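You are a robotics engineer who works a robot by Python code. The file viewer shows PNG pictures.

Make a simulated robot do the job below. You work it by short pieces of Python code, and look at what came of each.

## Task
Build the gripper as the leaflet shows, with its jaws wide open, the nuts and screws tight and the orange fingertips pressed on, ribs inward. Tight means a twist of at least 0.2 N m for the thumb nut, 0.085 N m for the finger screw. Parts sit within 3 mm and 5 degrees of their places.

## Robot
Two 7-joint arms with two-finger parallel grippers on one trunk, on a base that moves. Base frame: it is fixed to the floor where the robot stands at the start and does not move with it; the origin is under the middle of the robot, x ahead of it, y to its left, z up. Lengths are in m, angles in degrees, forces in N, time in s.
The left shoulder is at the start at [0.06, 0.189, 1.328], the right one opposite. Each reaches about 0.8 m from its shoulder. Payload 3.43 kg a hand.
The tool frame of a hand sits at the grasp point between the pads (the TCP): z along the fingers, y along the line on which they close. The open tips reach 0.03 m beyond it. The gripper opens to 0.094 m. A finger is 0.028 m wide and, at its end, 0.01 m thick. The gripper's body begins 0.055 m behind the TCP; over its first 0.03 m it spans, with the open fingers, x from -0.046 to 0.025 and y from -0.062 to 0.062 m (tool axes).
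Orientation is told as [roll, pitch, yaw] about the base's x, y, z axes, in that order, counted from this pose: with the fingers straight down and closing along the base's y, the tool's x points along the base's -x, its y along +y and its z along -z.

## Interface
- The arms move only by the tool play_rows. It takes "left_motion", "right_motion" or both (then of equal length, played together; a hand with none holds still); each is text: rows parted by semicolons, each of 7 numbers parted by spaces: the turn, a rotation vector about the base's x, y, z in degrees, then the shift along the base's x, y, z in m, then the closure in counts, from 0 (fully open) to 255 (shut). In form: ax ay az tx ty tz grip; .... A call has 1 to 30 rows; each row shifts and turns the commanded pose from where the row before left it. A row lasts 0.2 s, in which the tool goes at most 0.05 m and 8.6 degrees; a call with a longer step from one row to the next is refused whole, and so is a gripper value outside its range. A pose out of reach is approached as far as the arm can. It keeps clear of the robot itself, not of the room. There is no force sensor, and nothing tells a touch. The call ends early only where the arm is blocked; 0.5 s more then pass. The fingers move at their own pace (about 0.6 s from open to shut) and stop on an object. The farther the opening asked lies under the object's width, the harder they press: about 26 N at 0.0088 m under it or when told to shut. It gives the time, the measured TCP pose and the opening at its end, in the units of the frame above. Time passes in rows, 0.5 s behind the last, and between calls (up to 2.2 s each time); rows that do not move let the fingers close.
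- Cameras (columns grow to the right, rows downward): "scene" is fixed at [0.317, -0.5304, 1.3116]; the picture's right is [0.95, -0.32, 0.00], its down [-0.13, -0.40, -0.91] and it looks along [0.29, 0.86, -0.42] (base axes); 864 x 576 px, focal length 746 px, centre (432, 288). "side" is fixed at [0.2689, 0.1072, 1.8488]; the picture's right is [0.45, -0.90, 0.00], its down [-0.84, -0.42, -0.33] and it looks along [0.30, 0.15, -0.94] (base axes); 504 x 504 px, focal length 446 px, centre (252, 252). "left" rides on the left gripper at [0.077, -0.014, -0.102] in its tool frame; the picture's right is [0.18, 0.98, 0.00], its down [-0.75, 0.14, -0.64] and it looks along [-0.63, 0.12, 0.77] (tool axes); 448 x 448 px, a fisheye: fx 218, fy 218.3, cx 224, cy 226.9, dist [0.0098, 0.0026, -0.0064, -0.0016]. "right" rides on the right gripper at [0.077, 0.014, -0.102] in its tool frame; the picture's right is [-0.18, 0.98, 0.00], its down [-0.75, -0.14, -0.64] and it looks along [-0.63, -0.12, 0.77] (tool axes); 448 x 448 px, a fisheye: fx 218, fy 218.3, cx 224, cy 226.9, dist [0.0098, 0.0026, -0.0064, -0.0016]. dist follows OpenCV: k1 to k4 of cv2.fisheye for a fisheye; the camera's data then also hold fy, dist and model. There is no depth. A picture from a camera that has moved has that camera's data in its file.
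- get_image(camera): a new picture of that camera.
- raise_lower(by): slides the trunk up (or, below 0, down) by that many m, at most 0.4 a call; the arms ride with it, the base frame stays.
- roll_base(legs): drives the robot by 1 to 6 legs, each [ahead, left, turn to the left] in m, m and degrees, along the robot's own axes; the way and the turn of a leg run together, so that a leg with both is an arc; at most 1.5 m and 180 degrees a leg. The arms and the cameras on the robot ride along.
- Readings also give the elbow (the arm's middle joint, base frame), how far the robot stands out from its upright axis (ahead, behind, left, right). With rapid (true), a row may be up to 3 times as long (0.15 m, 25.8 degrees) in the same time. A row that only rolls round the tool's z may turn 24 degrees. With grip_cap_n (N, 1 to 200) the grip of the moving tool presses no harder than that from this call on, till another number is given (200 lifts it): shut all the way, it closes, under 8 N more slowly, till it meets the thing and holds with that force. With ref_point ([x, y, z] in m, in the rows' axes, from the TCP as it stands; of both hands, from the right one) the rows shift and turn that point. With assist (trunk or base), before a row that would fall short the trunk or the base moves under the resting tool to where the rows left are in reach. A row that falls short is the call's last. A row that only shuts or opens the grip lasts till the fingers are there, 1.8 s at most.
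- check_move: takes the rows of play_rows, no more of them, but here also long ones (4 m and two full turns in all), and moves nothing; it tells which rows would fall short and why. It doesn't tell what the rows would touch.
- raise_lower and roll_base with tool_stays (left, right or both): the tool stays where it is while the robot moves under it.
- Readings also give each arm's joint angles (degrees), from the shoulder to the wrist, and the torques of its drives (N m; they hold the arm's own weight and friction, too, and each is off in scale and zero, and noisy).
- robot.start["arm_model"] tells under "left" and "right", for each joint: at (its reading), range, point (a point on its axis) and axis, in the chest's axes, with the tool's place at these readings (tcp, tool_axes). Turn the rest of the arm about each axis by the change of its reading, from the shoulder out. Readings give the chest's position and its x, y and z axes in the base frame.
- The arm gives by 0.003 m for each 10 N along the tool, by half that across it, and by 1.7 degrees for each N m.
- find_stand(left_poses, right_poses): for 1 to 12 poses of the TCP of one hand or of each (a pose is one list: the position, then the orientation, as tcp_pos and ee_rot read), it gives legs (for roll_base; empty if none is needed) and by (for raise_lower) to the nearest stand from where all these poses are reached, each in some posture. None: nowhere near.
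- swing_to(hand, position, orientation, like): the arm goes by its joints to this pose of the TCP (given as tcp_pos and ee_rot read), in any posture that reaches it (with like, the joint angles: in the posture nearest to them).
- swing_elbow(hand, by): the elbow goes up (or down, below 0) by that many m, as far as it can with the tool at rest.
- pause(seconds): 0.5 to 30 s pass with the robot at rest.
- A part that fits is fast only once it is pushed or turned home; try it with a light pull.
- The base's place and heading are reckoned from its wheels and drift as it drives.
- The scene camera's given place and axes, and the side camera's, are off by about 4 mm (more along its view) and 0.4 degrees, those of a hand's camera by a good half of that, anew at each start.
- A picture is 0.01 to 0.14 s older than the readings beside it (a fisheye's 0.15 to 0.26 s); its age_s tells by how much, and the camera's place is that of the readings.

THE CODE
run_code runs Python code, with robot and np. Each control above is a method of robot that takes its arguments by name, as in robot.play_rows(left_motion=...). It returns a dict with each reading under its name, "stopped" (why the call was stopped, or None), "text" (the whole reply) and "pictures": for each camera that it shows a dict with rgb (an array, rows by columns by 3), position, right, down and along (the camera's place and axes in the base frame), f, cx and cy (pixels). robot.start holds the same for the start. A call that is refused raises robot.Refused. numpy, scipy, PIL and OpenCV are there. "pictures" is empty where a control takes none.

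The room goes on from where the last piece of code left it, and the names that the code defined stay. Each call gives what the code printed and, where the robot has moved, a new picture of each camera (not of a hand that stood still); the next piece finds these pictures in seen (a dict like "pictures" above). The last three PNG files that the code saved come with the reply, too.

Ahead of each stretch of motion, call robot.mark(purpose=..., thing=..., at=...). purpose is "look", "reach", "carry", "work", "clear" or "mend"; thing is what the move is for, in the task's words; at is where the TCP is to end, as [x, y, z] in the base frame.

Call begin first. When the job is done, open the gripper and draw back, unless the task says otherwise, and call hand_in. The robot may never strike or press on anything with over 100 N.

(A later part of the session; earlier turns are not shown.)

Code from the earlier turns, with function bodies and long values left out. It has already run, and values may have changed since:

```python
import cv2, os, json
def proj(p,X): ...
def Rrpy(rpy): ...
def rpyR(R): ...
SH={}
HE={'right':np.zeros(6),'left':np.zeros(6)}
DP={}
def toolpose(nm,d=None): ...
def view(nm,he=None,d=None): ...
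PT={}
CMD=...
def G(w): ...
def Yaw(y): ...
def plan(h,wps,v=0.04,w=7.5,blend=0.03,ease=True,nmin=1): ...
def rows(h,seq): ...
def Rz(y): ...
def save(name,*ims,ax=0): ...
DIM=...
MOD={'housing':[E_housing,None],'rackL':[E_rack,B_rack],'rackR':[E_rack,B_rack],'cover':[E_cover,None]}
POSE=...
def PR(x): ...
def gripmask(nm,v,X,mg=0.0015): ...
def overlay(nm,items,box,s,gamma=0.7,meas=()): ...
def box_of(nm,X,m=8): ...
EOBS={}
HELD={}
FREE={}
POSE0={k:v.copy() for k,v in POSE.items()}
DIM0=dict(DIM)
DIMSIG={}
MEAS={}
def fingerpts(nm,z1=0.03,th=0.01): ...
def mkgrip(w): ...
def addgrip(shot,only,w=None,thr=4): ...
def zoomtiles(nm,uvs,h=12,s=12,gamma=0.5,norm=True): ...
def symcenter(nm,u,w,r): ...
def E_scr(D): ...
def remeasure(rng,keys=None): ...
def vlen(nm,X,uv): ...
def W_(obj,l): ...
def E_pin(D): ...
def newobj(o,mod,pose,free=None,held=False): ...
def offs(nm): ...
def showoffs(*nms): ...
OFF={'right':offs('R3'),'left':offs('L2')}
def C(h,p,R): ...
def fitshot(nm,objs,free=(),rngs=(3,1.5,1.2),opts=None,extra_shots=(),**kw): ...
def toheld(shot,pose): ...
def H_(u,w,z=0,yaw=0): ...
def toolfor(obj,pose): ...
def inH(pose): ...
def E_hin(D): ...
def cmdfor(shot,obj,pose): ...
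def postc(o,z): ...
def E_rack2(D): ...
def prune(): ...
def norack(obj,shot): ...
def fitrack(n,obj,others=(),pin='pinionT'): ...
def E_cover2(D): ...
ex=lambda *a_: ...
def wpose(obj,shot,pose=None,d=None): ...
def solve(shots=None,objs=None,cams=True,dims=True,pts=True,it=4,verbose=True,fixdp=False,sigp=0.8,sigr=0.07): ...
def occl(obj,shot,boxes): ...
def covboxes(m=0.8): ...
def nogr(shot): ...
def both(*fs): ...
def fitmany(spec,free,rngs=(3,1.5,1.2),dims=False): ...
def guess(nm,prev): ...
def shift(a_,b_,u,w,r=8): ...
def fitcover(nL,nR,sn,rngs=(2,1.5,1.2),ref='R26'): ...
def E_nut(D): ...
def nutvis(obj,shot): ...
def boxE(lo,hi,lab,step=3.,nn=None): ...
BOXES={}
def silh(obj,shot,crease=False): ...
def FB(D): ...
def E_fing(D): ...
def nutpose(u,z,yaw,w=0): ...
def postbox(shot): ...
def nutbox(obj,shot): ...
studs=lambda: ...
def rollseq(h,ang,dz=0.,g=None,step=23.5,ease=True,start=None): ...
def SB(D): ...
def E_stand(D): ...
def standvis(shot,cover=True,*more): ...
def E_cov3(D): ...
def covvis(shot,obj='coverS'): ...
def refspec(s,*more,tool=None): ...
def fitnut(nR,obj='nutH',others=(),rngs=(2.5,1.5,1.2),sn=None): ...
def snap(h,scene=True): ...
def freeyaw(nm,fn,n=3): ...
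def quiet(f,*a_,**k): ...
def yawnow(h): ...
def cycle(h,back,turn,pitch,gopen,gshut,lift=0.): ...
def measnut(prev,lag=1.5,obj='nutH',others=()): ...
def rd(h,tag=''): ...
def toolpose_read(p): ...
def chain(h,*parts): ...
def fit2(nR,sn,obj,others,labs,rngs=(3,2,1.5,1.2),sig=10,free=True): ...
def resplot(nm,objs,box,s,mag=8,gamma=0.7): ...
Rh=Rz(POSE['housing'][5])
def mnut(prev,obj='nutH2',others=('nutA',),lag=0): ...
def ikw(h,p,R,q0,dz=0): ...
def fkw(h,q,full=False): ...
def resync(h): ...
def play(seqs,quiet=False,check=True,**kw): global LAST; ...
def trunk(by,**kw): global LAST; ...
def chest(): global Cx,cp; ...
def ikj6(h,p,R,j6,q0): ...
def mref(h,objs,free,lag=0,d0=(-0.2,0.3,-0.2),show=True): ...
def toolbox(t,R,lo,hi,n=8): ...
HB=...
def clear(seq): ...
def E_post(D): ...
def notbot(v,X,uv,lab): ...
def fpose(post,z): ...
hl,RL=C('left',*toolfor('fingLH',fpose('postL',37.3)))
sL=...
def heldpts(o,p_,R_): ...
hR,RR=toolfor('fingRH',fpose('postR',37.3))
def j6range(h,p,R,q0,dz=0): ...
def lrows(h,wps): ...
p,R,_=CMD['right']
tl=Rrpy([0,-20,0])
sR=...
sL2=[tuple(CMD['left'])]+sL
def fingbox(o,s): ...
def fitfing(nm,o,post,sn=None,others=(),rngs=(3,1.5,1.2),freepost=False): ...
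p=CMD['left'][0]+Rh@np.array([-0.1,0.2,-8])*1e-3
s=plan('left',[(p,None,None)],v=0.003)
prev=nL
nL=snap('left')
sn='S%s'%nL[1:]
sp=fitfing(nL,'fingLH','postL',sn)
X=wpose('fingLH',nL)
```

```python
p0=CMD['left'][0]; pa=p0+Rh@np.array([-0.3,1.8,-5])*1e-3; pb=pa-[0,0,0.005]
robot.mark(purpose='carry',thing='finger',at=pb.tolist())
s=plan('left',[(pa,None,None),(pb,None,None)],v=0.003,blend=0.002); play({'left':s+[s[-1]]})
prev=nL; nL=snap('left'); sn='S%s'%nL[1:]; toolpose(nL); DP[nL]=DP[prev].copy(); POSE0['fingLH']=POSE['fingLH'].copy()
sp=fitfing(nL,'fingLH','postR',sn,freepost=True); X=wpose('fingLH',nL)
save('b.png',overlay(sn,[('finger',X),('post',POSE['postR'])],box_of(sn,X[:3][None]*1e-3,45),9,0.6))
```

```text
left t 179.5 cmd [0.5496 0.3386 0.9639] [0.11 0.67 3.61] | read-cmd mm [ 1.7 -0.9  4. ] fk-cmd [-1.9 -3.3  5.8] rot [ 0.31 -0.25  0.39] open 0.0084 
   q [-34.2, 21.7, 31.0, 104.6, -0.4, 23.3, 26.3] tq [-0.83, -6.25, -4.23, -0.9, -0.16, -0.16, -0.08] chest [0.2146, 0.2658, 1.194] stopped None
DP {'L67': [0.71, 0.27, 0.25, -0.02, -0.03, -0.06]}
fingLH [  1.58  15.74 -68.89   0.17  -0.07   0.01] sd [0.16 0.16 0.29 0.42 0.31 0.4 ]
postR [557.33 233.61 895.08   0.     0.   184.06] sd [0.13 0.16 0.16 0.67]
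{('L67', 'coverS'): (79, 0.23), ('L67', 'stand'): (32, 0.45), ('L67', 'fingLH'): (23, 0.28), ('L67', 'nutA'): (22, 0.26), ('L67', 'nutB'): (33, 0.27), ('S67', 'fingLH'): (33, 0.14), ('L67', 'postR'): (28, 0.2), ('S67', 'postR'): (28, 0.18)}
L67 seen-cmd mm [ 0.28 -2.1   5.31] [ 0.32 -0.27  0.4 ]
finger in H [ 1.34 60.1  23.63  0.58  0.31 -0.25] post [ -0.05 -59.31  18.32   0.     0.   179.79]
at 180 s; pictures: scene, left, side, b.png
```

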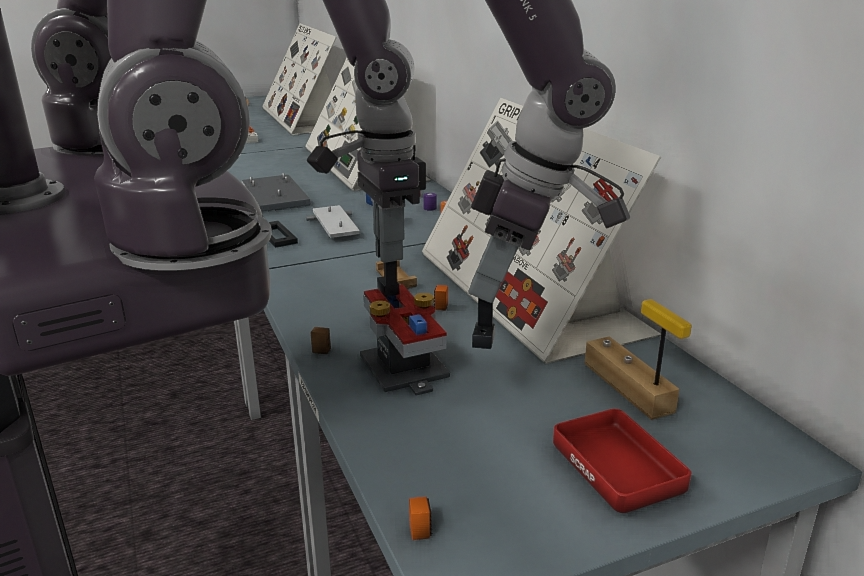

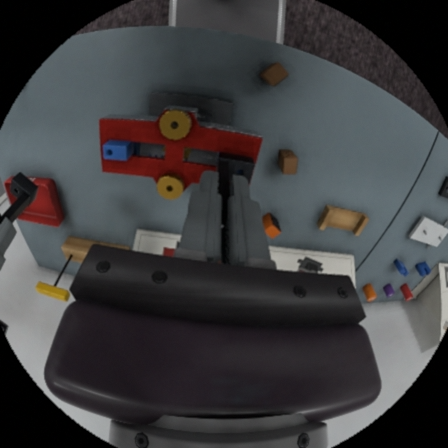

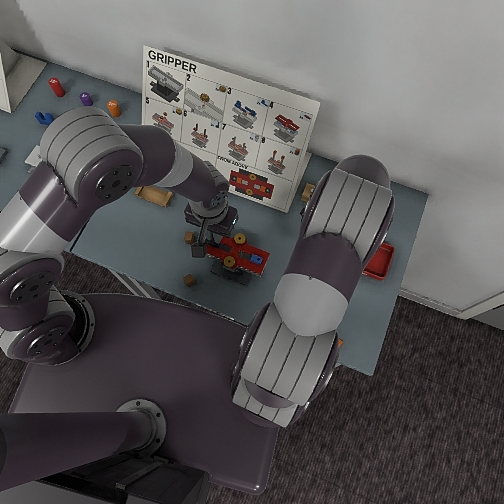

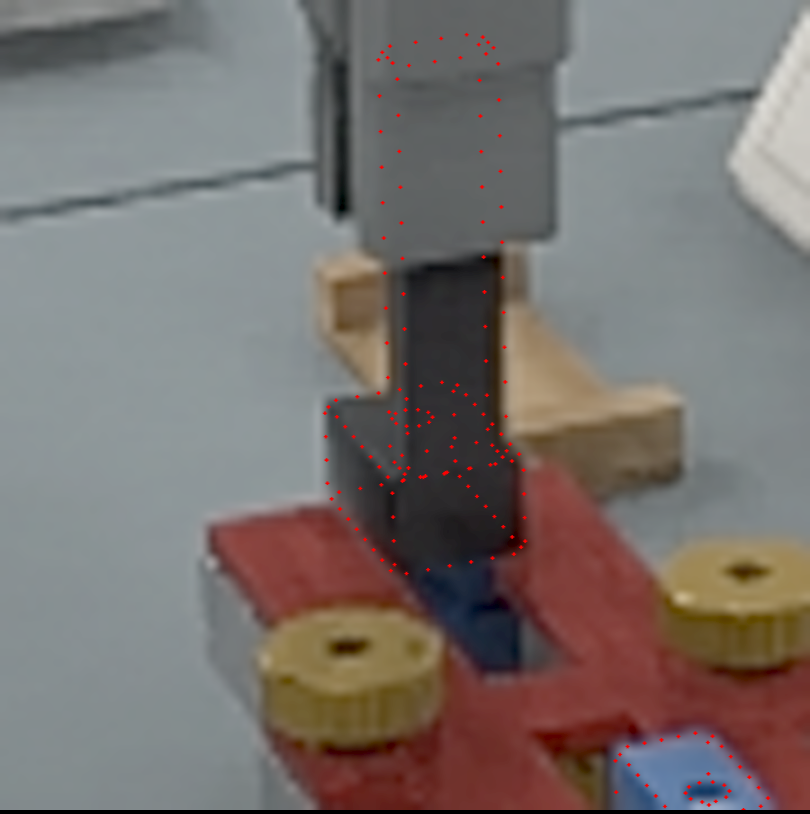

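```python
newobj('fingLS','finger',wpose('fingLH',nL),free=[1,1,1,1,1,1])
def tiles(X,names,h=0.028,sz=260,gamma=0.7):
    T=[]
    for nm in names:
        v=view(nm); d=X-v['position']; D=np.linalg.norm(d); d/=D; r=np.cross(d,[0,0,1.]); r/=np.linalg.norm(r); dn=np.cross(d,r)
        U,W=np.meshgrid(np.linspace(-h,h,sz),np.linspace(-h,h,sz)); P=X+U[...,None]*r+W[...,None]*dn
        uv=proj(v,P).astype(np.float32); im=cv2.remap(v['f32'].astype(np.float32),uv[...,0],uv[...,1],cv2.INTER_CUBIC)
        im=np.ascontiguousarray((255*(np.clip(im,0,255)/255)**gamma).astype(np.uint8))
        cv2.putText(im,'%s az%d el%d'%(nm,np.degrees(np.arctan2(-d[1],-d[0])),np.degrees(np.arcsin(-d[2]))),(3,14),0,0.45,(255,255,0),1); T.append(im)
    while len(T)%5: T.append(T[0]*0)
    return np.concatenate([np.concatenate(T[i:i+5],1) for i in range(0,len(T),5)],0)
def visible(X,maxd=0.45):
    out=[]
    for nm,p in SH.items():
        if p['cam'] in HE and 'cmd' in p:
            try: v=view(nm)
            except Exception: continue
            uv=proj(v,X); D=np.linalg.norm(X-v['position'])
            if np.hypot(uv[0]-224,uv[1]-227)<222 and 8<uv[0]<440 and 8<uv[1]<440 and D<maxd and not gripmask(nm,v,X[None])[0]: out.append((round(D,3),nm))
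    return sorted(out)
XL=np.array([0.659,0.442,0.815]); XR=np.array([0.481,-0.002,0.815])
vl=visible(XL); vr=visible(XR); print(vl); print(vr)
save('a.png',tiles(XL,[n for d,n in vl][:18]+['S60','D59']))
save('b.png',tiles(XR,[n for d,n in vr][:13]+['S60','D59']))
```

```text
[(np.float64(0.25), 'R43'), (np.float64(0.253), 'R42'), (np.float64(0.278), 'R59'), (np.float64(0.292), 'R56'), (np.float64(0.293), 'R11'), (np.float64(0.294), 'R10'), (np.float64(0.298), 'R9'), (np.float64(0.306), 'R8'), (np.float64(0.306), 'R8b'), (np.float64(0.32), 'R62'), (np.float64(0.33), 'R23'), (np.float64(0.331), 'R24'), (np.float64(0.332), 'R25'), (np.float64(0.332), 'R3'), (np.float64(0.334), 'R22'), (np.float64(0.339), 'R20'), (np.float64(0.381), 'R2'), (np.float64(0.411), 'L2'), (np.float64(0.415), 'R26'), (np.float64(0.415), 'R34'), (np.float64(0.415), 'R36'), (np.float64(0.415), 'R38'), (np.float64(0.416), 'R30'), (np.float64(0.416), 'R32'), (np.float64(0.448), 'R65')]
[(np.float64(0.143), 'R12'), (np.float64(0.143), 'R14'), (np.float64(0.263), 'R26'), (np.float64(0.263), 'R32'), (np.float64(0.263), 'R34'), (np.float64(0.263), 'R36'), (np.float64(0.263), 'R38'), (np.float64(0.264), 'R30'), (np.float64(0.317), 'R25'), (np.float64(0.318), 'R24'), (np.float64(0.32), 'R23'), (np.float64(0.325), 'R22'), (np.float64(0.33), 'R20'), (np.float64(0.337), 'R65'), (np.float64(0.372), 'R62'), (np.float64(0.373), 'R8'), (np.float64(0.373), 'R8b'), (np.float64(0.41), 'R57')]
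at 180 s; pictures: a.png, b.png
```

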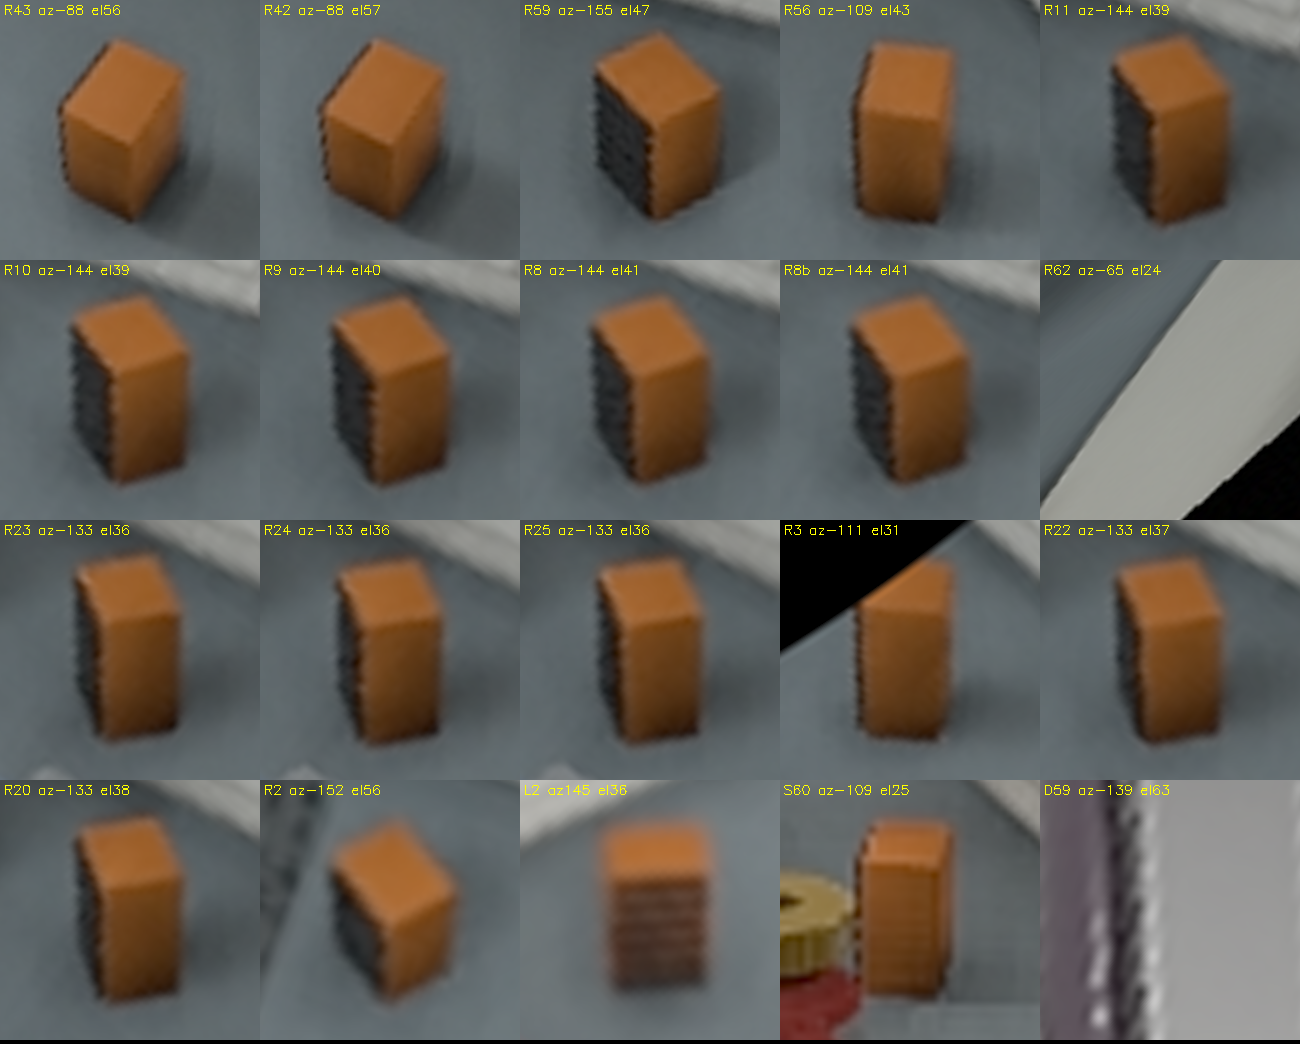

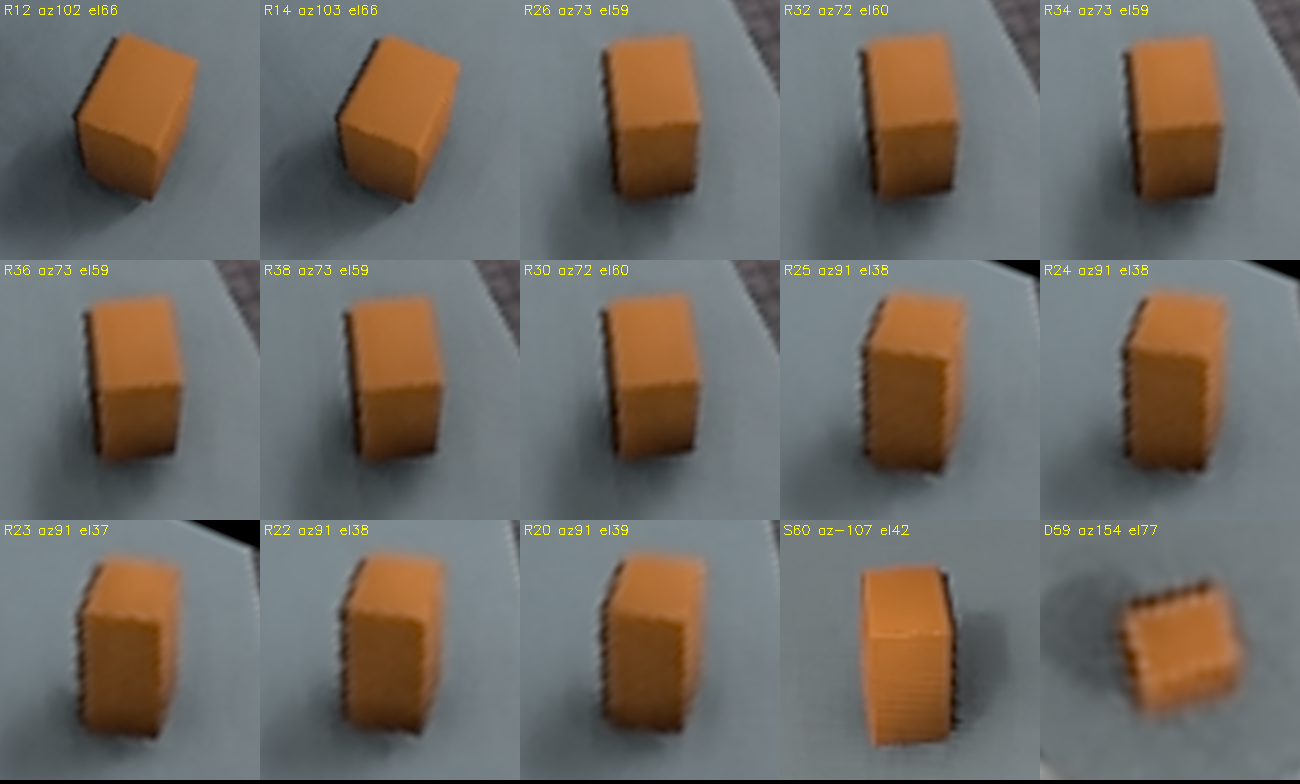

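```python
for k,v in dict(t_a=10.5,t_b=7.5,t_c=30.,t_r=1.2).items(): DIM[k]=v; DIM0[k]=v; DIMSIG[k]=2
TB=lambda D:{'tip':([-D['t_a'],-D['t_b']-D['t_r'],-D['t_c']],[D['t_a'],D['t_b'],0])}
def E_tip(D): return boxE(*TB(D)['tip'],'tip',nn=(6,5,8))
MOD['tip']=[E_tip,None]; BOXES['tip']=TB
newobj('tipL','tip',[659,442,830,0,0,-118],free=[5,5,2,0,0,8]); newobj('tipR','tip',[481,-2,830,0,0,79],free=[5,5,2,0,0,8])
DIMSIG['t_r']=1e-3
for k in list(EOBS):
    if k[0] in('R43','R42','R59','R56','R11','R12','R26','R25','R20') and k[1] in HELD: EOBS.pop(k)
sp={}
for s in('R43','R59','R56','R11','S60'): sp[(s,'tipL')]=dict(extra=silh('tipL',s),thr=8,nogrip=True)
for s in('R12','R26','R25','S60'): sp[(s,'tipR')]=dict(extra=silh('tipR',s),thr=8,nogrip=True)
for k,o in sp.items(): EOBS[k]=o
sv={k:EOBS.pop(k) for k in list(EOBS) if k not in sp and k[0] in {a for a,b in sp}}
for rg in(3,2,1.2): remeasure(rg,list(sp)); solve(shots=sorted({k[0] for k in sp}),objs=['tipL','tipR'],cams=False,dims=['t_a','t_b','t_c'],pts=False,verbose=2 if rg==1.2 else False,it=3,fixdp=True)
EOBS.update(sv)
ims=[overlay(s,[('tip',POSE[o])],box_of(s,POSE[o][:3][None]*1e-3-[0,0,0.015],24),6,meas=[MEAS[(s,o)]]) for s,o in sp]
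save('a.png',*[np.concatenate([cv2.resize(i,(280,280)) for i in ims[a:b]],1) for a,b in((0,5),(5,9))])
a0=PT['lbr']; e1=PT['ltr']-a0; e2=PT['lbl']-a0
def leaf(nm,s0,s1,t0,t1,sc=3500):
    v=view(nm); T,S=np.meshgrid(np.arange(t1,t0,-1/(sc*0.42)),np.arange(s1,s0,-1/(sc*0.3))); P=a0+S[...,None]*e1+T[...,None]*e2
    uv=proj(v,P).astype(np.float32); im=cv2.remap(v['f32'].astype(np.float32),uv[...,0],uv[...,1],cv2.INTER_CUBIC); return (255*(np.clip(im,0,255)/255)**0.8).astype(np.uint8)
save('b.png',leaf('S60',0,0.68,0,0.78,4000))
```

```text
tipL [ 657.92  439.81  832.04    0.      0.   -120.61] sd [0.09 0.13 0.21 0.57]
tipR [479.14  -3.75 830.85   0.     0.    78.84] sd [0.07 0.1  0.18 0.41]
{'t_a': 10.86, 't_b': 7.72, 't_c': 31.64}
at 180 s; pictures: a.png, b.png
```

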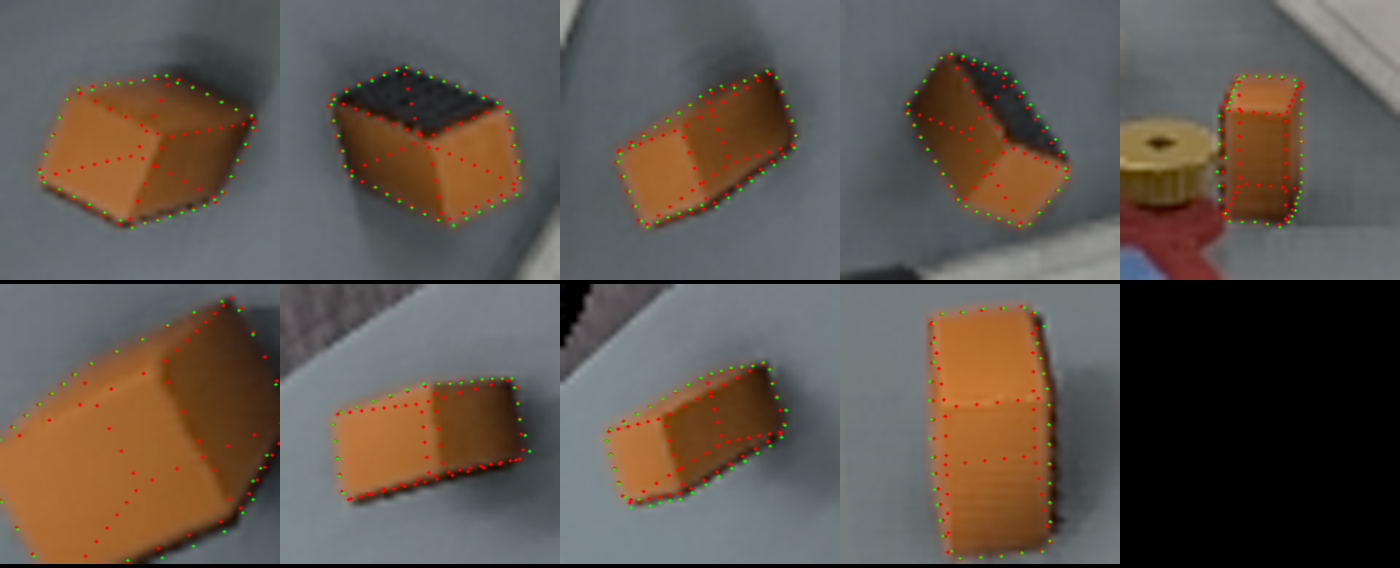

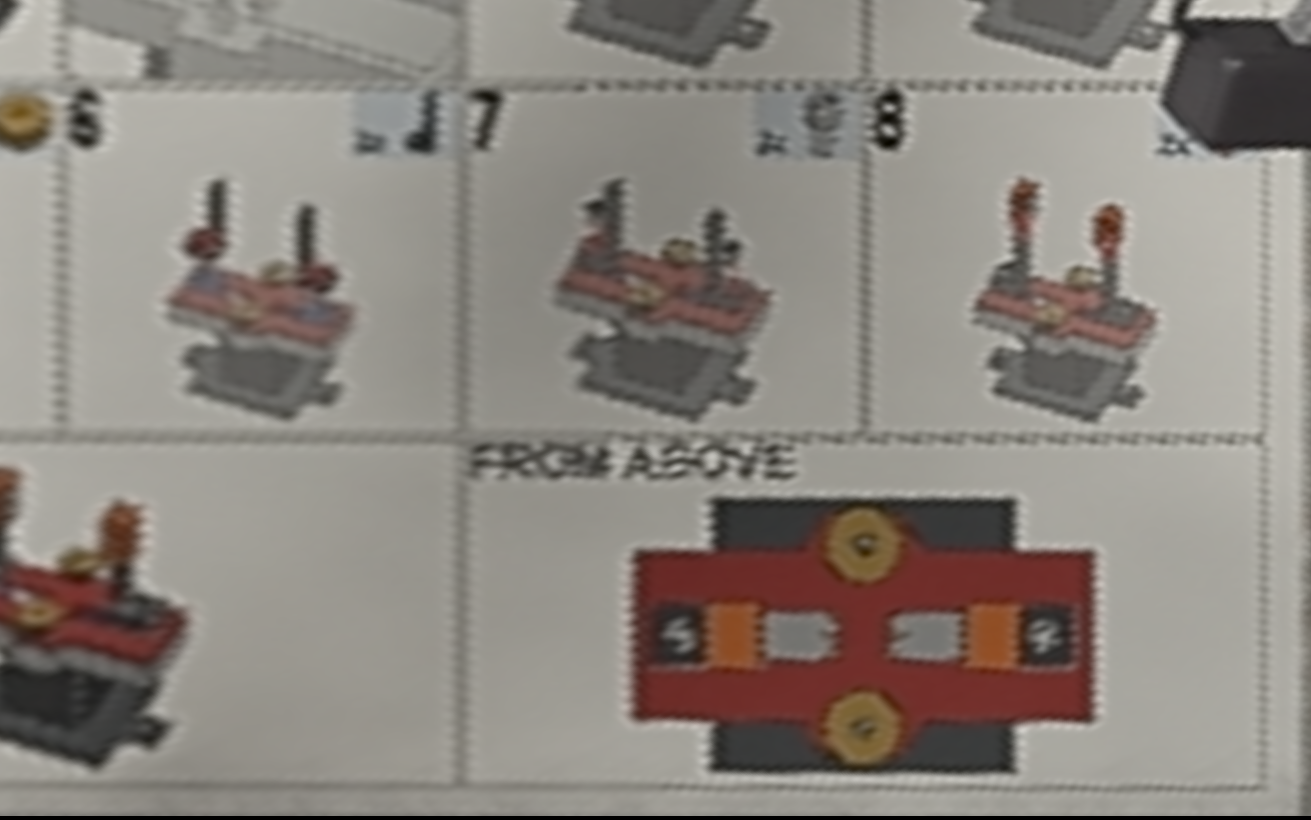

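```python
POSE0['fingRH']=POSE['fingRH'].copy(); toolpose('R65'); DP['R65']=np.zeros(6)
def notblade(v,X,uv,lab): return np.array([not l.startswith('blade') for l in lab])
k=('S64r','fingRH'); SH['S64r']=dict(SH['S64']); SH['S64r']['with']='R65'
fitmany({('R65','fingRH'):dict(extra=silh('fingRH','R65'),thr=6),k:dict(extra=both(silh('fingRH','S64r'),nogr('R65')),thr=8,nogrip=True)},['fingRH'],(3,1.5,1.2)); showoffs('R65')
OFF['right']=(np.array([-0.7,-0.8,-1.0])*1e-3,np.eye(3))
xR=fpose('postR',37.3); xR[:2]+=(Rh@[0,0.26,0])[:2]
hR,RR=C('right',*toolfor('fingRH',xR)); print(hR,rpyR(RR))
gT=W_('tipL',[0,-0.6,8]); RT=Yaw(POSE['tipL'][5]); hT=C('left',gT+[0,0,0.034],RT)[0]
p,R,_=CMD['left']
sL=chain('left',lambda:[(p+[0,0,0.004],R,G(0.022))],lambda:plan('left',[(p+[0,0,0.05],None,G(0.024)),([0.60,0.41,1.0],Yaw(-40),G(0.03)),(hT+[0,0,0.045],Yaw(-105),G(0.034)),(hT,RT,G(0.034))],v=0.03,w=8.2,blend=0.03))
s=plan('right',[(hR+[0.003,-0.012,0.016],RR,None),(hR,RR,None)],v=0.02,blend=0.02)
sR=[tuple(CMD['right'])]*7+s
print(len(sL),len(sR),np.array(list(clear(sL))).min(0),np.array(list(clear(sR))).min(0))
from scipy.spatial import cKDTree
def handpts(p_,R_): return np.concatenate([toolbox(p_,R_,*b) for b in HB.values()])
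n=max(len(sL),len(sR)); print('hands apart',min(cKDTree(handpts(*sL[min(i,len(sL)-1)][:2])).query(handpts(*sR[min(i,len(sR)-1)][:2]))[0].min() for i in range(n)))
robot.mark(purpose='carry',thing='finger',at=hR.tolist())
play({'left':sL+[sL[-1]],'right':sR})
nL=snap('left'); nR=snap('right'); sn='S%s'%nR[1:]
toolpose(nR); DP[nR]=np.zeros(6); POSE0['fingRH']=POSE['fingRH'].copy()
sp=fitfing(nR,'fingRH','postR',sn,others=('fingLS',)); X=wpose('fingRH',nR)
save('a.png',resplot(nR,[k[1] for k in sp if k[0]==nR],(90,50,290,200),6,mag=4,gamma=0.6))
save('b.png',overlay(sn,[('finger',X),('post',POSE['postR']),('finger',POSE['fingLS'])],box_of(sn,X[:3][None]*1e-3,55),9,0.6))
```

```text
DP {'R65': [0.45, -0.46, -0.57, -0.0, -0.0, 0.0]}
fingRH [-17.28  15.93 -64.49   0.05  19.75   0.21] sd [0.17 0.1  0.39 0.38 0.43 0.34]
{('R65', 'fingRH'): (44, 0.23), ('S64r', 'fingRH'): (49, 0.26)}
R65 seen-cmd mm [-0.76 -0.6  -1.14] [0.07 0.16 0.05]
[0.5625 0.251  0.9816] [   0.0181  -19.7549 -176.2283]
20 16 [0.161 0.278 0.043] [0.204 0.144 0.152]
hands apart 0.08881791305480684
left t 184.0 cmd [0.6572 0.4416 0.8743] [  -0.     -0.   -120.61] | read-cmd mm [ 0.2 -1.3 -0.3] fk-cmd [ 1.  -2.6  2.1] rot [-0.17  0.1   0.31] open 0.0332 
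   q [-15.4, 47.6, 27.8, 79.9, 0.2, 24.7, -117.4] tq [-0.13, -12.65, -9.05, -2.92, -0.12, 0.04, -0.08] chest [0.2179, 0.2664, 1.199] stopped None
right t 184.0 cmd [0.5625 0.2509 0.9816] [   0.02  -19.75 -176.23] | read-cmd mm [-0.4  0.8 -1.2] fk-cmd [-1.1 -1.6  0.1] rot [ 0.19  0.26 -0.15] open 0.0082 
   q [-14.6, 10.8, 54.2, 84.8, 10.4, 49.1, -165.0] tq [1.01, -9.42, -7.24, -4.04, 0.06, 0.27, -0.06] chest [0.2179, 0.2664, 1.199] stopped None
DP {'R69': [-0.25, 0.38, -0.65, 0.01, -0.05, 0.01]}
fingRH [-17.35  15.87 -64.27   0.1   19.66   0.46] sd [0.12 0.09 0.22 0.35 0.5  0.37]
{('R69', 'coverS'): (101, 0.19), ('R69', 'stand'): (46, 0.25), ('R69', 'fingRH'): (44, 0.42), ('R69', 'nutA'): (34, 0.2), ('R69', 'nutB'): (29, 0.26), ('S69', 'fingRH'): (47, 0.33)}
R69 seen-cmd mm [-0.5   0.1  -1.38] [ 0.17  0.24 -0.1 ]
finger in H [  0.06 -57.88  37.07  -0.23  -0.32 179.84] post [ -0.05 -59.31  18.32   0.     0.   179.79]
at 184 s; pictures: scene, right, left, side, a.png, b.png
```

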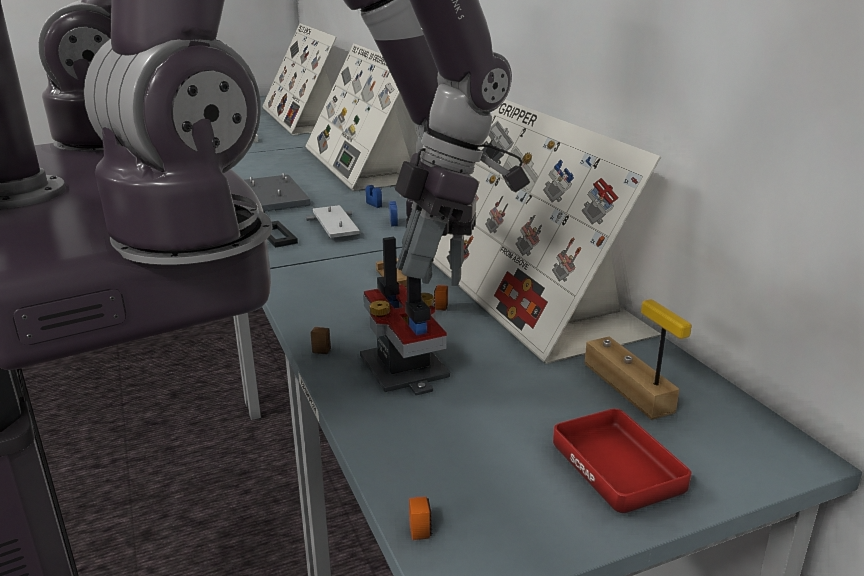

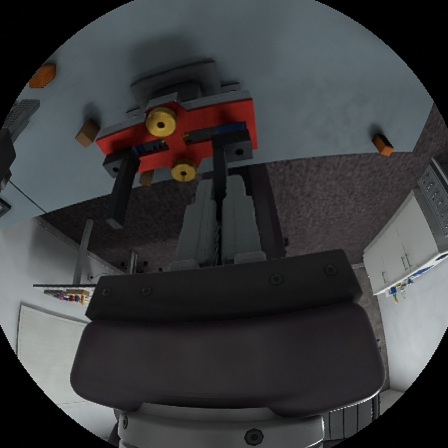

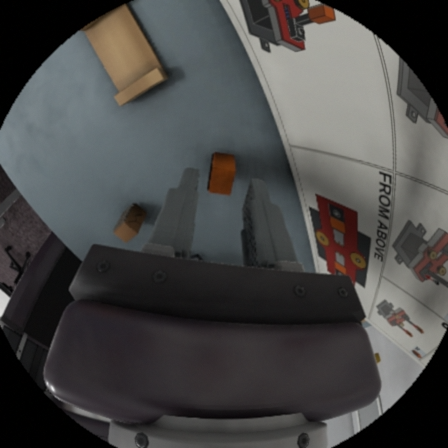

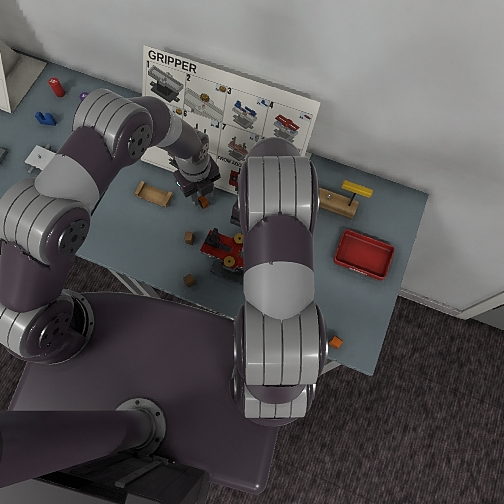

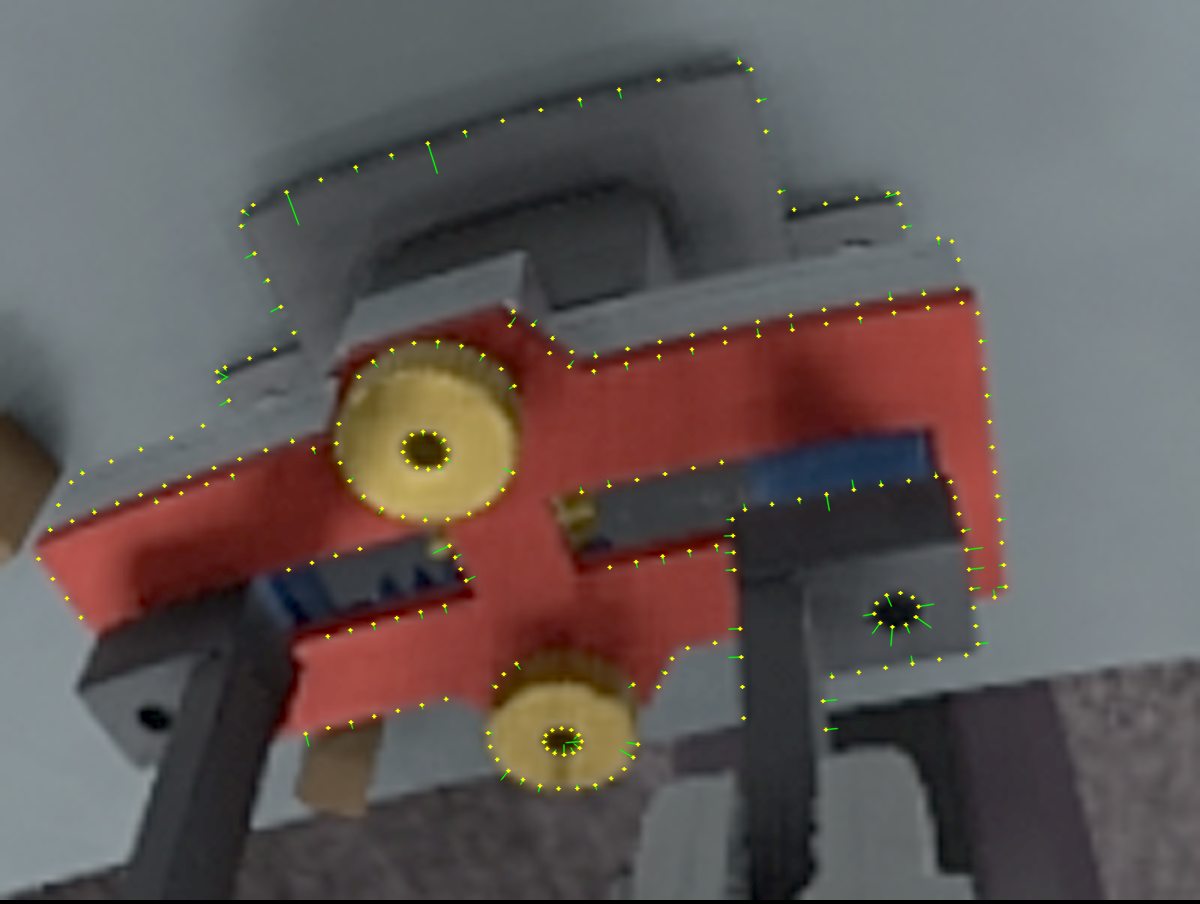

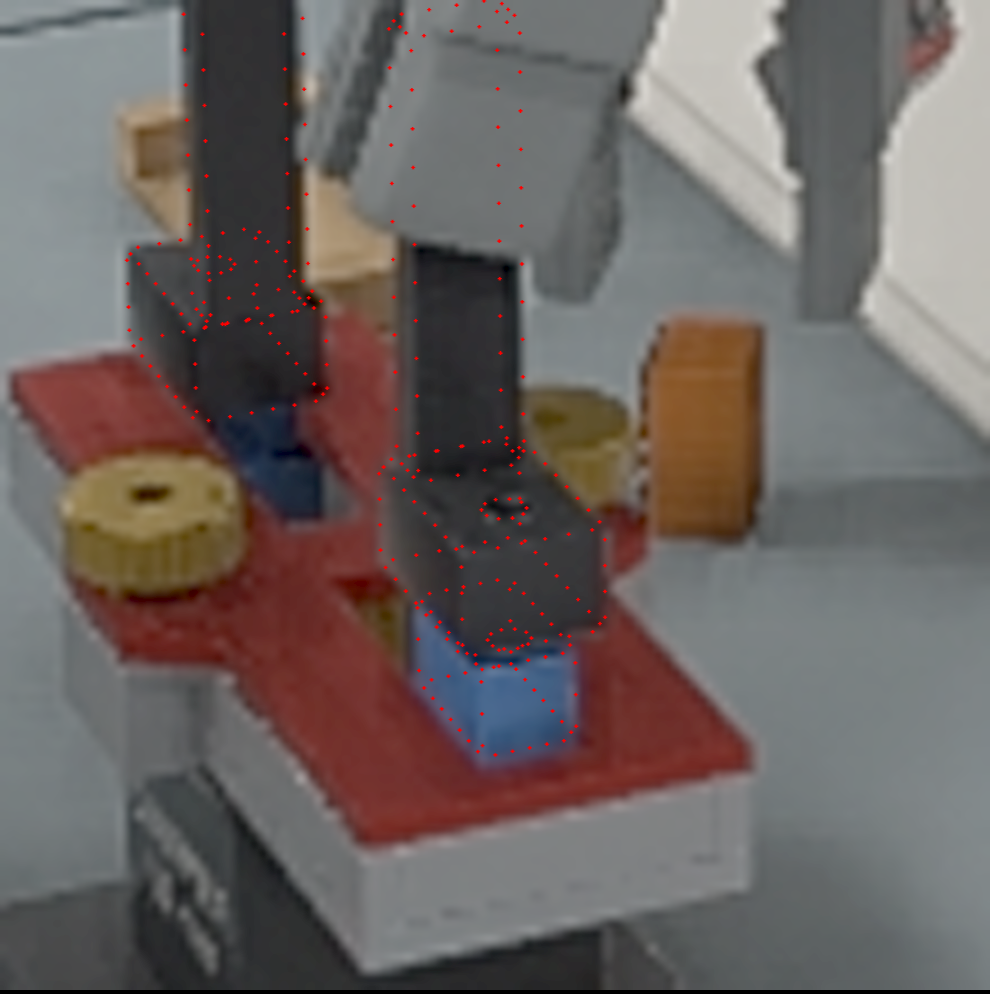

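```python
POSE0['postR']=POSE['postR'].copy(); FREE['postR']=[0.4,1,0.1,0,0,0.3]
sp=fitfing(nR,'fingRH','postR',sn,others=('fingLS',),freepost=True,rngs=(2,1.2))
i1=resplot(nR,['postR','fingRH'],(200,105,270,175),10,mag=2,gamma=0.6)
toolpose(nL); DP[nL]=np.zeros(6); SH[nL]['sig']=1.5
fitmany({(nL,'tipL'):dict(extra=silh('tipL',nL),thr=8)},[],(4,2,1.2)); showoffs(nL); print('tip in tool',toheld(nL,POSE['tipL']).round(2))
i2=overlay(nL,[('tip',POSE['tipL'])],(185,135,255,205),10,0.6,meas=[MEAS[(nL,'tipL')]])
save('a.png',i1,i2,ax=1)
```

```text
DP {'R69': [-0.26, 0.39, -0.66, 0.01, -0.05, 0.01]}
fingRH [-17.35  15.87 -64.26   0.1   19.65   0.46] sd [0.12 0.09 0.22 0.35 0.5  0.37]
postR [557.25 233.06 895.08   0.     0.   184.09] sd [0.25 0.35 0.1  0.3 ]
{('R69', 'coverS'): (101, 0.19), ('R69', 'stand'): (46, 0.25), ('R69', 'fingRH'): (44, 0.42), ('R69', 'nutA'): (34, 0.2), ('R69', 'nutB'): (29, 0.26), ('S69', 'fingRH'): (47, 0.33), ('R69', 'postR'): (2, 1.31), ('S69', 'postR'): (5, 0.13)}
R69 seen-cmd mm [-0.5   0.11 -1.39] [ 0.17  0.24 -0.1 ]
finger in H [  0.07 -57.87  37.07  -0.23  -0.32 179.84] post [ -0.18 -59.85  18.32   0.     0.   179.81]
DP {'L68': [0.34, 0.18, 0.91, 0.0, -0.0, -0.03]}
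{('L68', 'tipL'): (38, 0.29)}
L68 seen-cmd mm [ 0.41 -1.38  1.8 ] [-0.12  0.1   0.29]
tip in tool [  0.1    0.49 -44.1    0.02   0.16  -0.29]
at 184 s; pictures: a.png
```

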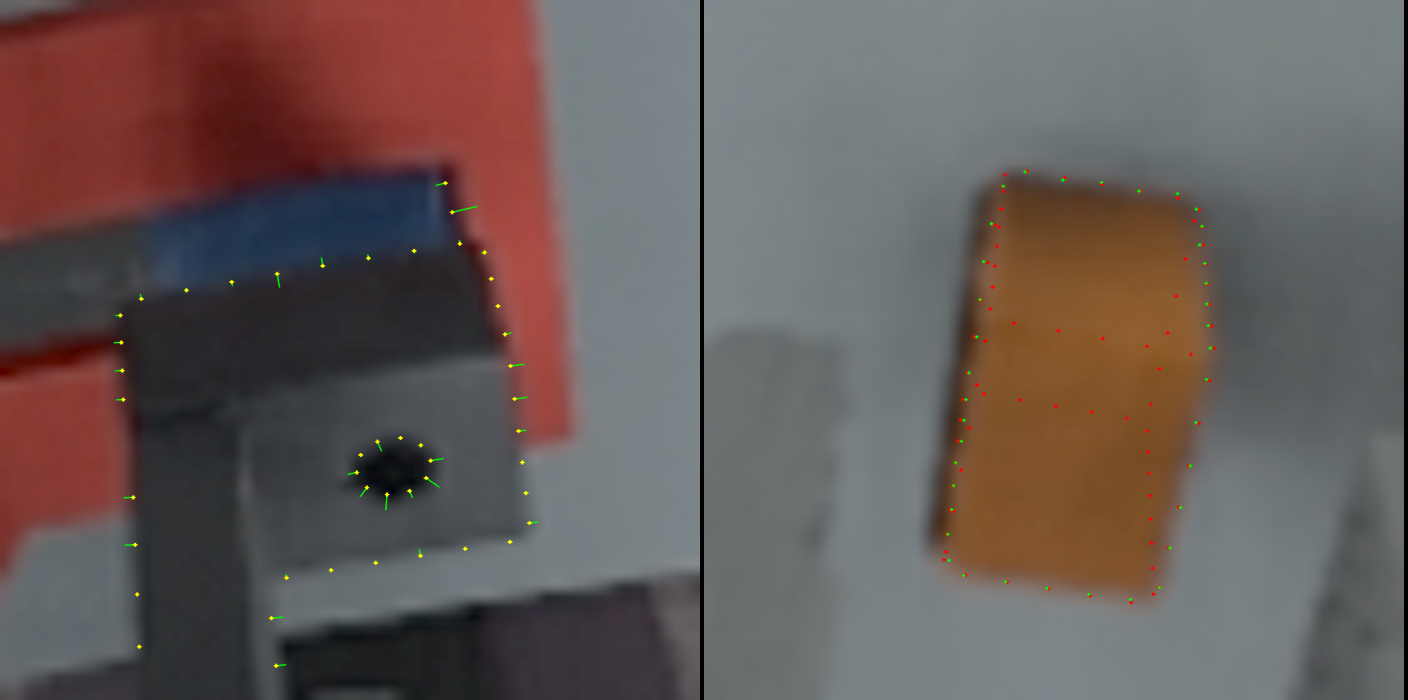

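```python
POSE['postR']=H_(-0.1,-59.4,18.2,179.8)
p0=CMD['right'][0]; R=CMD['right'][1]; d=Rh@np.array([-0.2,-1.4,0])*1e-3
sR=[(p0+d*a+[0,0,-z*1e-3],R,255) for a,z in((0.8,0.7),(1,1.6),(1,2.8),(1,4.4),(1,6.2),(1,7.5),(1,8),(1,8))]
tL=CMD['left'][0]+Rz(POSE['tipL'][5])@np.array([0.1,-0.4,-35.3])*1e-3
sL=plan('left',[(tL,None,None)],v=0.012)
robot.mark(purpose='carry',thing='finger',at=(p0+d-[0,0,0.015]).tolist())
play({'right':sR,'left':sL})
prev=nR; pL=nL; nL=snap('left',scene=False); nR=snap('right'); sn='S%s'%nR[1:]
toolpose(nR); DP[nR]=DP[prev].copy(); POSE0['fingRH']=POSE['fingRH'].copy()
sp=fitfing(nR,'fingRH','postR',sn,others=('fingLS',)); X=wpose('fingRH',nR)
toolpose(nL); DP[nL]=DP[pL].copy(); SH[nL]['sig']=1.5
fitmany({(nL,'tipL'):dict(extra=silh('tipL',nL),thr=8)},[],(3,2,1.2)); showoffs(nL); print('tip in tool',toheld(nL,POSE['tipL']).round(2))
save('b.png',overlay(sn,[('finger',X),('post',POSE['postR'])],box_of(sn,X[:3][None]*1e-3,35),9,0.6),overlay(nL,[('tip',POSE['tipL'])],(180,160,260,250),7,0.6),ax=1)
```

```text
right t 185.7 cmd [0.5624 0.2495 0.9736] [   0.02  -19.75 -176.23] | read-cmd mm [-0.8  0.7 -0.8] fk-cmd [-2.5 -0.9  0.9] rot [-0.16 -0.17 -0.01] open 0.0082 
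   q [-14.6, 12.7, 54.4, 84.8, 10.3, 46.7, -165.2] tq [1.18, -10.42, -6.86, -3.48, 0.07, 0.2, -0.09] chest [0.2165, 0.2672, 1.2052] stopped None
left t 185.7 cmd [0.6568 0.4417 0.839 ] [  -0.     -0.   -120.61] | read-cmd mm [ 0.1  0.3 -0.2] fk-cmd [-0.8 -1.9  1.5] rot [-0.12  0.19  0.41] open 0.0332 
   q [-15.4, 54.3, 28.4, 75.5, 0.3, 21.8, -117.4] tq [-0.55, -13.53, -8.61, -2.57, -0.17, 0.02, -0.1] chest [0.2165, 0.2672, 1.2052] stopped None
DP {'R71': [0.29, 0.47, -0.46, 0.03, -0.04, -0.02]}
fingRH [-17.57  15.88 -64.21   0.06  19.18   0.47] sd [0.12 0.09 0.22 0.32 0.48 0.36]
{('R71', 'coverS'): (99, 0.19), ('R71', 'stand'): (46, 0.21), ('R71', 'fingRH'): (43, 0.36), ('R71', 'nutA'): (35, 0.2), ('R71', 'nutB'): (30, 0.23), ('S71', 'fingRH'): (48, 0.31)}
R71 seen-cmd mm [-0.61  0.03 -0.5 ] [-0.03 -0.15 -0.03]
finger in H [  0.41 -59.63  29.97  -0.04  -0.43 179.92] post [ -0.1 -59.4  18.2   0.    0.  179.8]
DP {'L70': [0.61, -0.28, 0.47, -0.01, -0.0, -0.04]}
{('L70', 'tipL'): (36, 0.39)}
L70 seen-cmd mm [ 0.13 -1.14  0.97] [-0.11  0.14  0.39]
tip in tool [ 0.16  1.26 -7.97  0.06  0.16 -0.39]
at 186 s; pictures: scene, right, left, side, b.png
```

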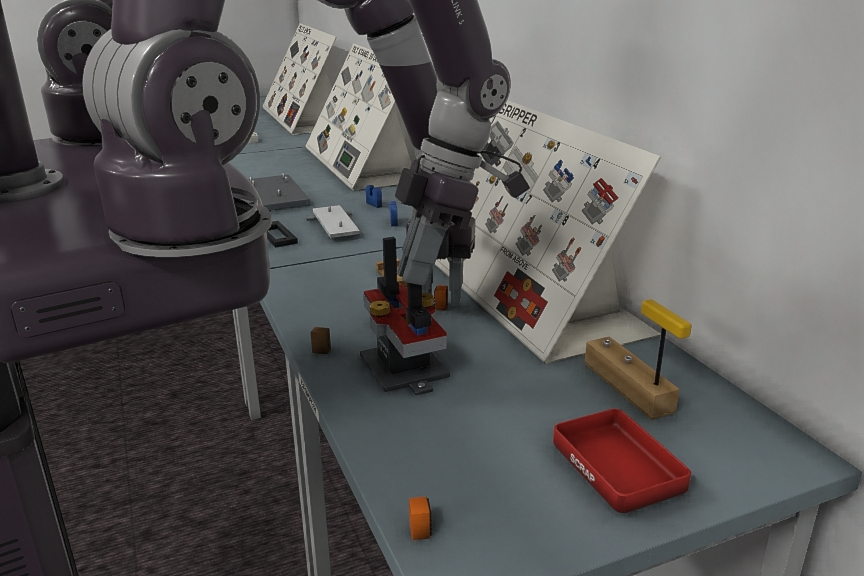

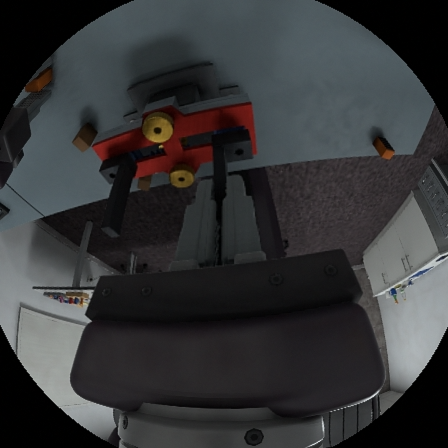

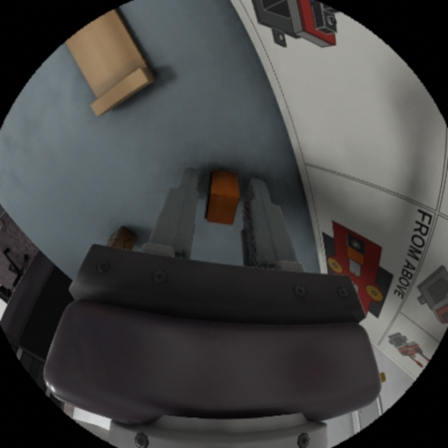

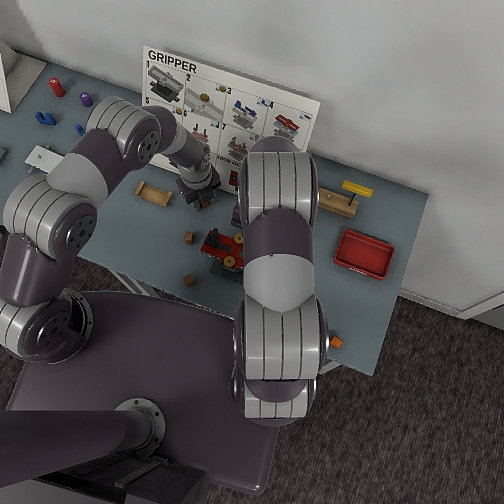

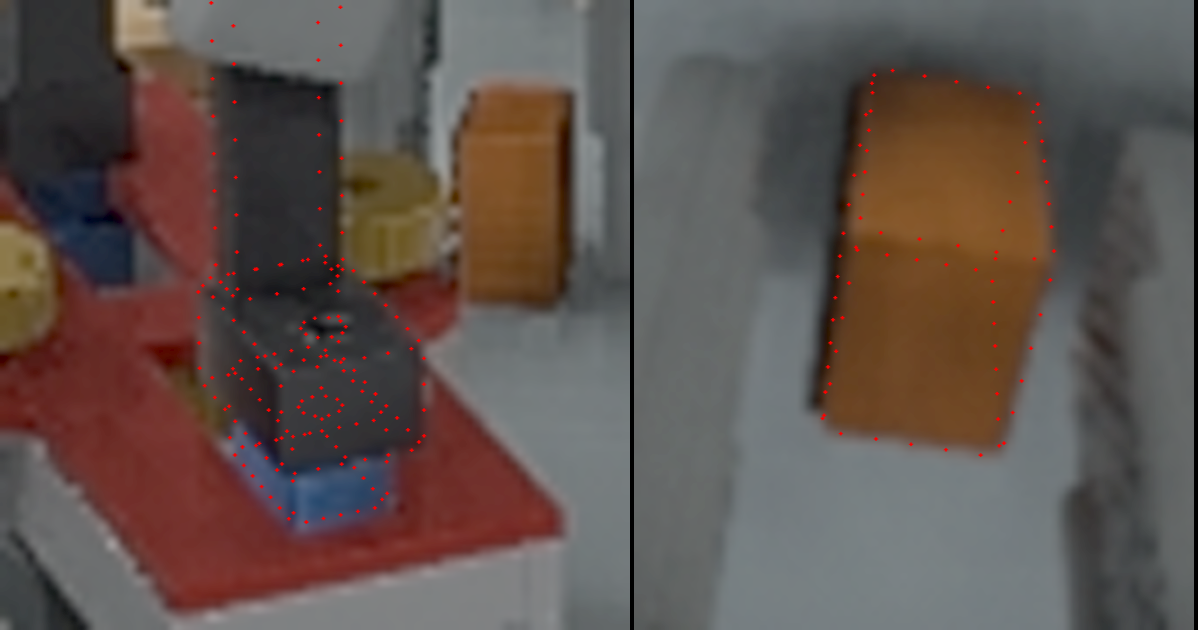

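```python
p=CMD['right'][0]+Rh@np.array([-0.2,-0.4,-8.6])*1e-3
sR=plan('right',[(p,None,None)],v=0.003); sR+=[sR[-1]]
pl,Rl,_=CMD['left']
robot.mark(purpose='carry',thing='finger',at=p.tolist())
play({'right':sR,'left':[(pl,Rl,255)]*len(sR)})
prev=nR; pL=nL; nL=snap('left',scene=False); nR=snap('right'); sn='S%s'%nR[1:]
toolpose(nR); DP[nR]=DP[prev].copy(); POSE0['fingRH']=POSE['fingRH'].copy()
sp=fitfing(nR,'fingRH','postR',sn,others=('fingLS',)); X=wpose('fingRH',nR)
newobj('fingRS','finger',X,free=[1,1,1,1,1,1]); POSE0['fingLS']=POSE['fingLS'].copy()
fitmany({(nR,'fingLS'):dict(extra=both(silh('fingLS',nR),fingbox('fingRH',nR)),thr=6),(sn,'fingLS'):dict(extra=both(silh('fingLS',sn),nogr(nR),fingbox('fingRH',sn)),thr=8,nogrip=True)},['fingLS'],(2,1.2)); print(inH(POSE['fingLS']).round(2))
save('b.png',overlay(sn,[('finger',X),('finger',POSE['fingLS'])],box_of(sn,X[:3][None]*1e-3+[0,0.05,0.02],50),8,0.6),overlay(nL,[],(180,160,260,250),7,0.6),ax=1)
```

```text
right t 187.6 cmd [0.5622 0.2491 0.965 ] [   0.02  -19.75 -176.23] | read-cmd mm [-0.3  0.7  2.4] fk-cmd [-2.6 -0.8  2.6] rot [-0.17  0.03 -0.01] open 0.0082 
   q [-14.6, 13.8, 54.6, 84.2, 10.4, 46.2, -165.3] tq [0.79, -7.7, -5.38, -3.4, 0.06, -0.55, -0.06] chest [0.2159, 0.2667, 1.2041] stopped None
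left t 187.6 cmd [0.6568 0.4417 0.839 ] [  -0.     -0.   -120.61] | read-cmd mm [ 0.2 -0.1 -0. ] fk-cmd [-0.5 -2.4  0.9] rot [-0.12  0.19  0.41] open 0.018 
   q [-15.4, 54.4, 28.3, 75.3, 0.3, 22.1, -117.4] tq [-0.49, -13.25, -8.65, -2.69, -0.17, -0.02, -0.1] chest [0.2159, 0.2667, 1.2041] stopped None
DP {'R73': [0.05, 0.01, -0.83, -0.01, -0.02, -0.01]}
fingRH [-17.47  15.93 -63.98   0.13  19.41   0.47] sd [0.12 0.09 0.22 0.35 0.52 0.36]
{('R73', 'coverS'): (104, 0.22), ('R73', 'stand'): (46, 0.18), ('R73', 'fingRH'): (44, 0.44), ('R73', 'nutA'): (36, 0.16), ('R73', 'nutB'): (30, 0.3), ('S73', 'fingRH'): (46, 0.33)}
R73 seen-cmd mm [-0.78  0.02  1.72] [-0.14 -0.01 -0.05]
finger in H [ -0.14 -60.17  23.88   0.13  -0.34 179.89] post [ -0.1 -59.4  18.2   0.    0.  179.8]
DP {'R73': [0.04, 0.02, -0.88, -0.02, -0.02, -0.01]}
fingLS [549.71 352.63 900.72   0.31  -0.06   4.07] sd [0.12 0.14 0.14 0.18 0.21 0.51]
{('R73', 'coverS'): (104, 0.22), ('R73', 'stand'): (46, 0.17), ('R73', 'fingRH'): (44, 0.43), ('R73', 'nutA'): (36, 0.18), ('R73', 'nutB'): (30, 0.3), ('S73', 'fingRH'): (46, 0.34), ('R73', 'fingLS'): (63, 0.2), ('S73', 'fingLS'): (46, 0.26)}
[ 1.22 59.94 23.96  0.31 -0.06 -0.2 ]
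at 188 s; pictures: scene, right, left, side, b.png
```

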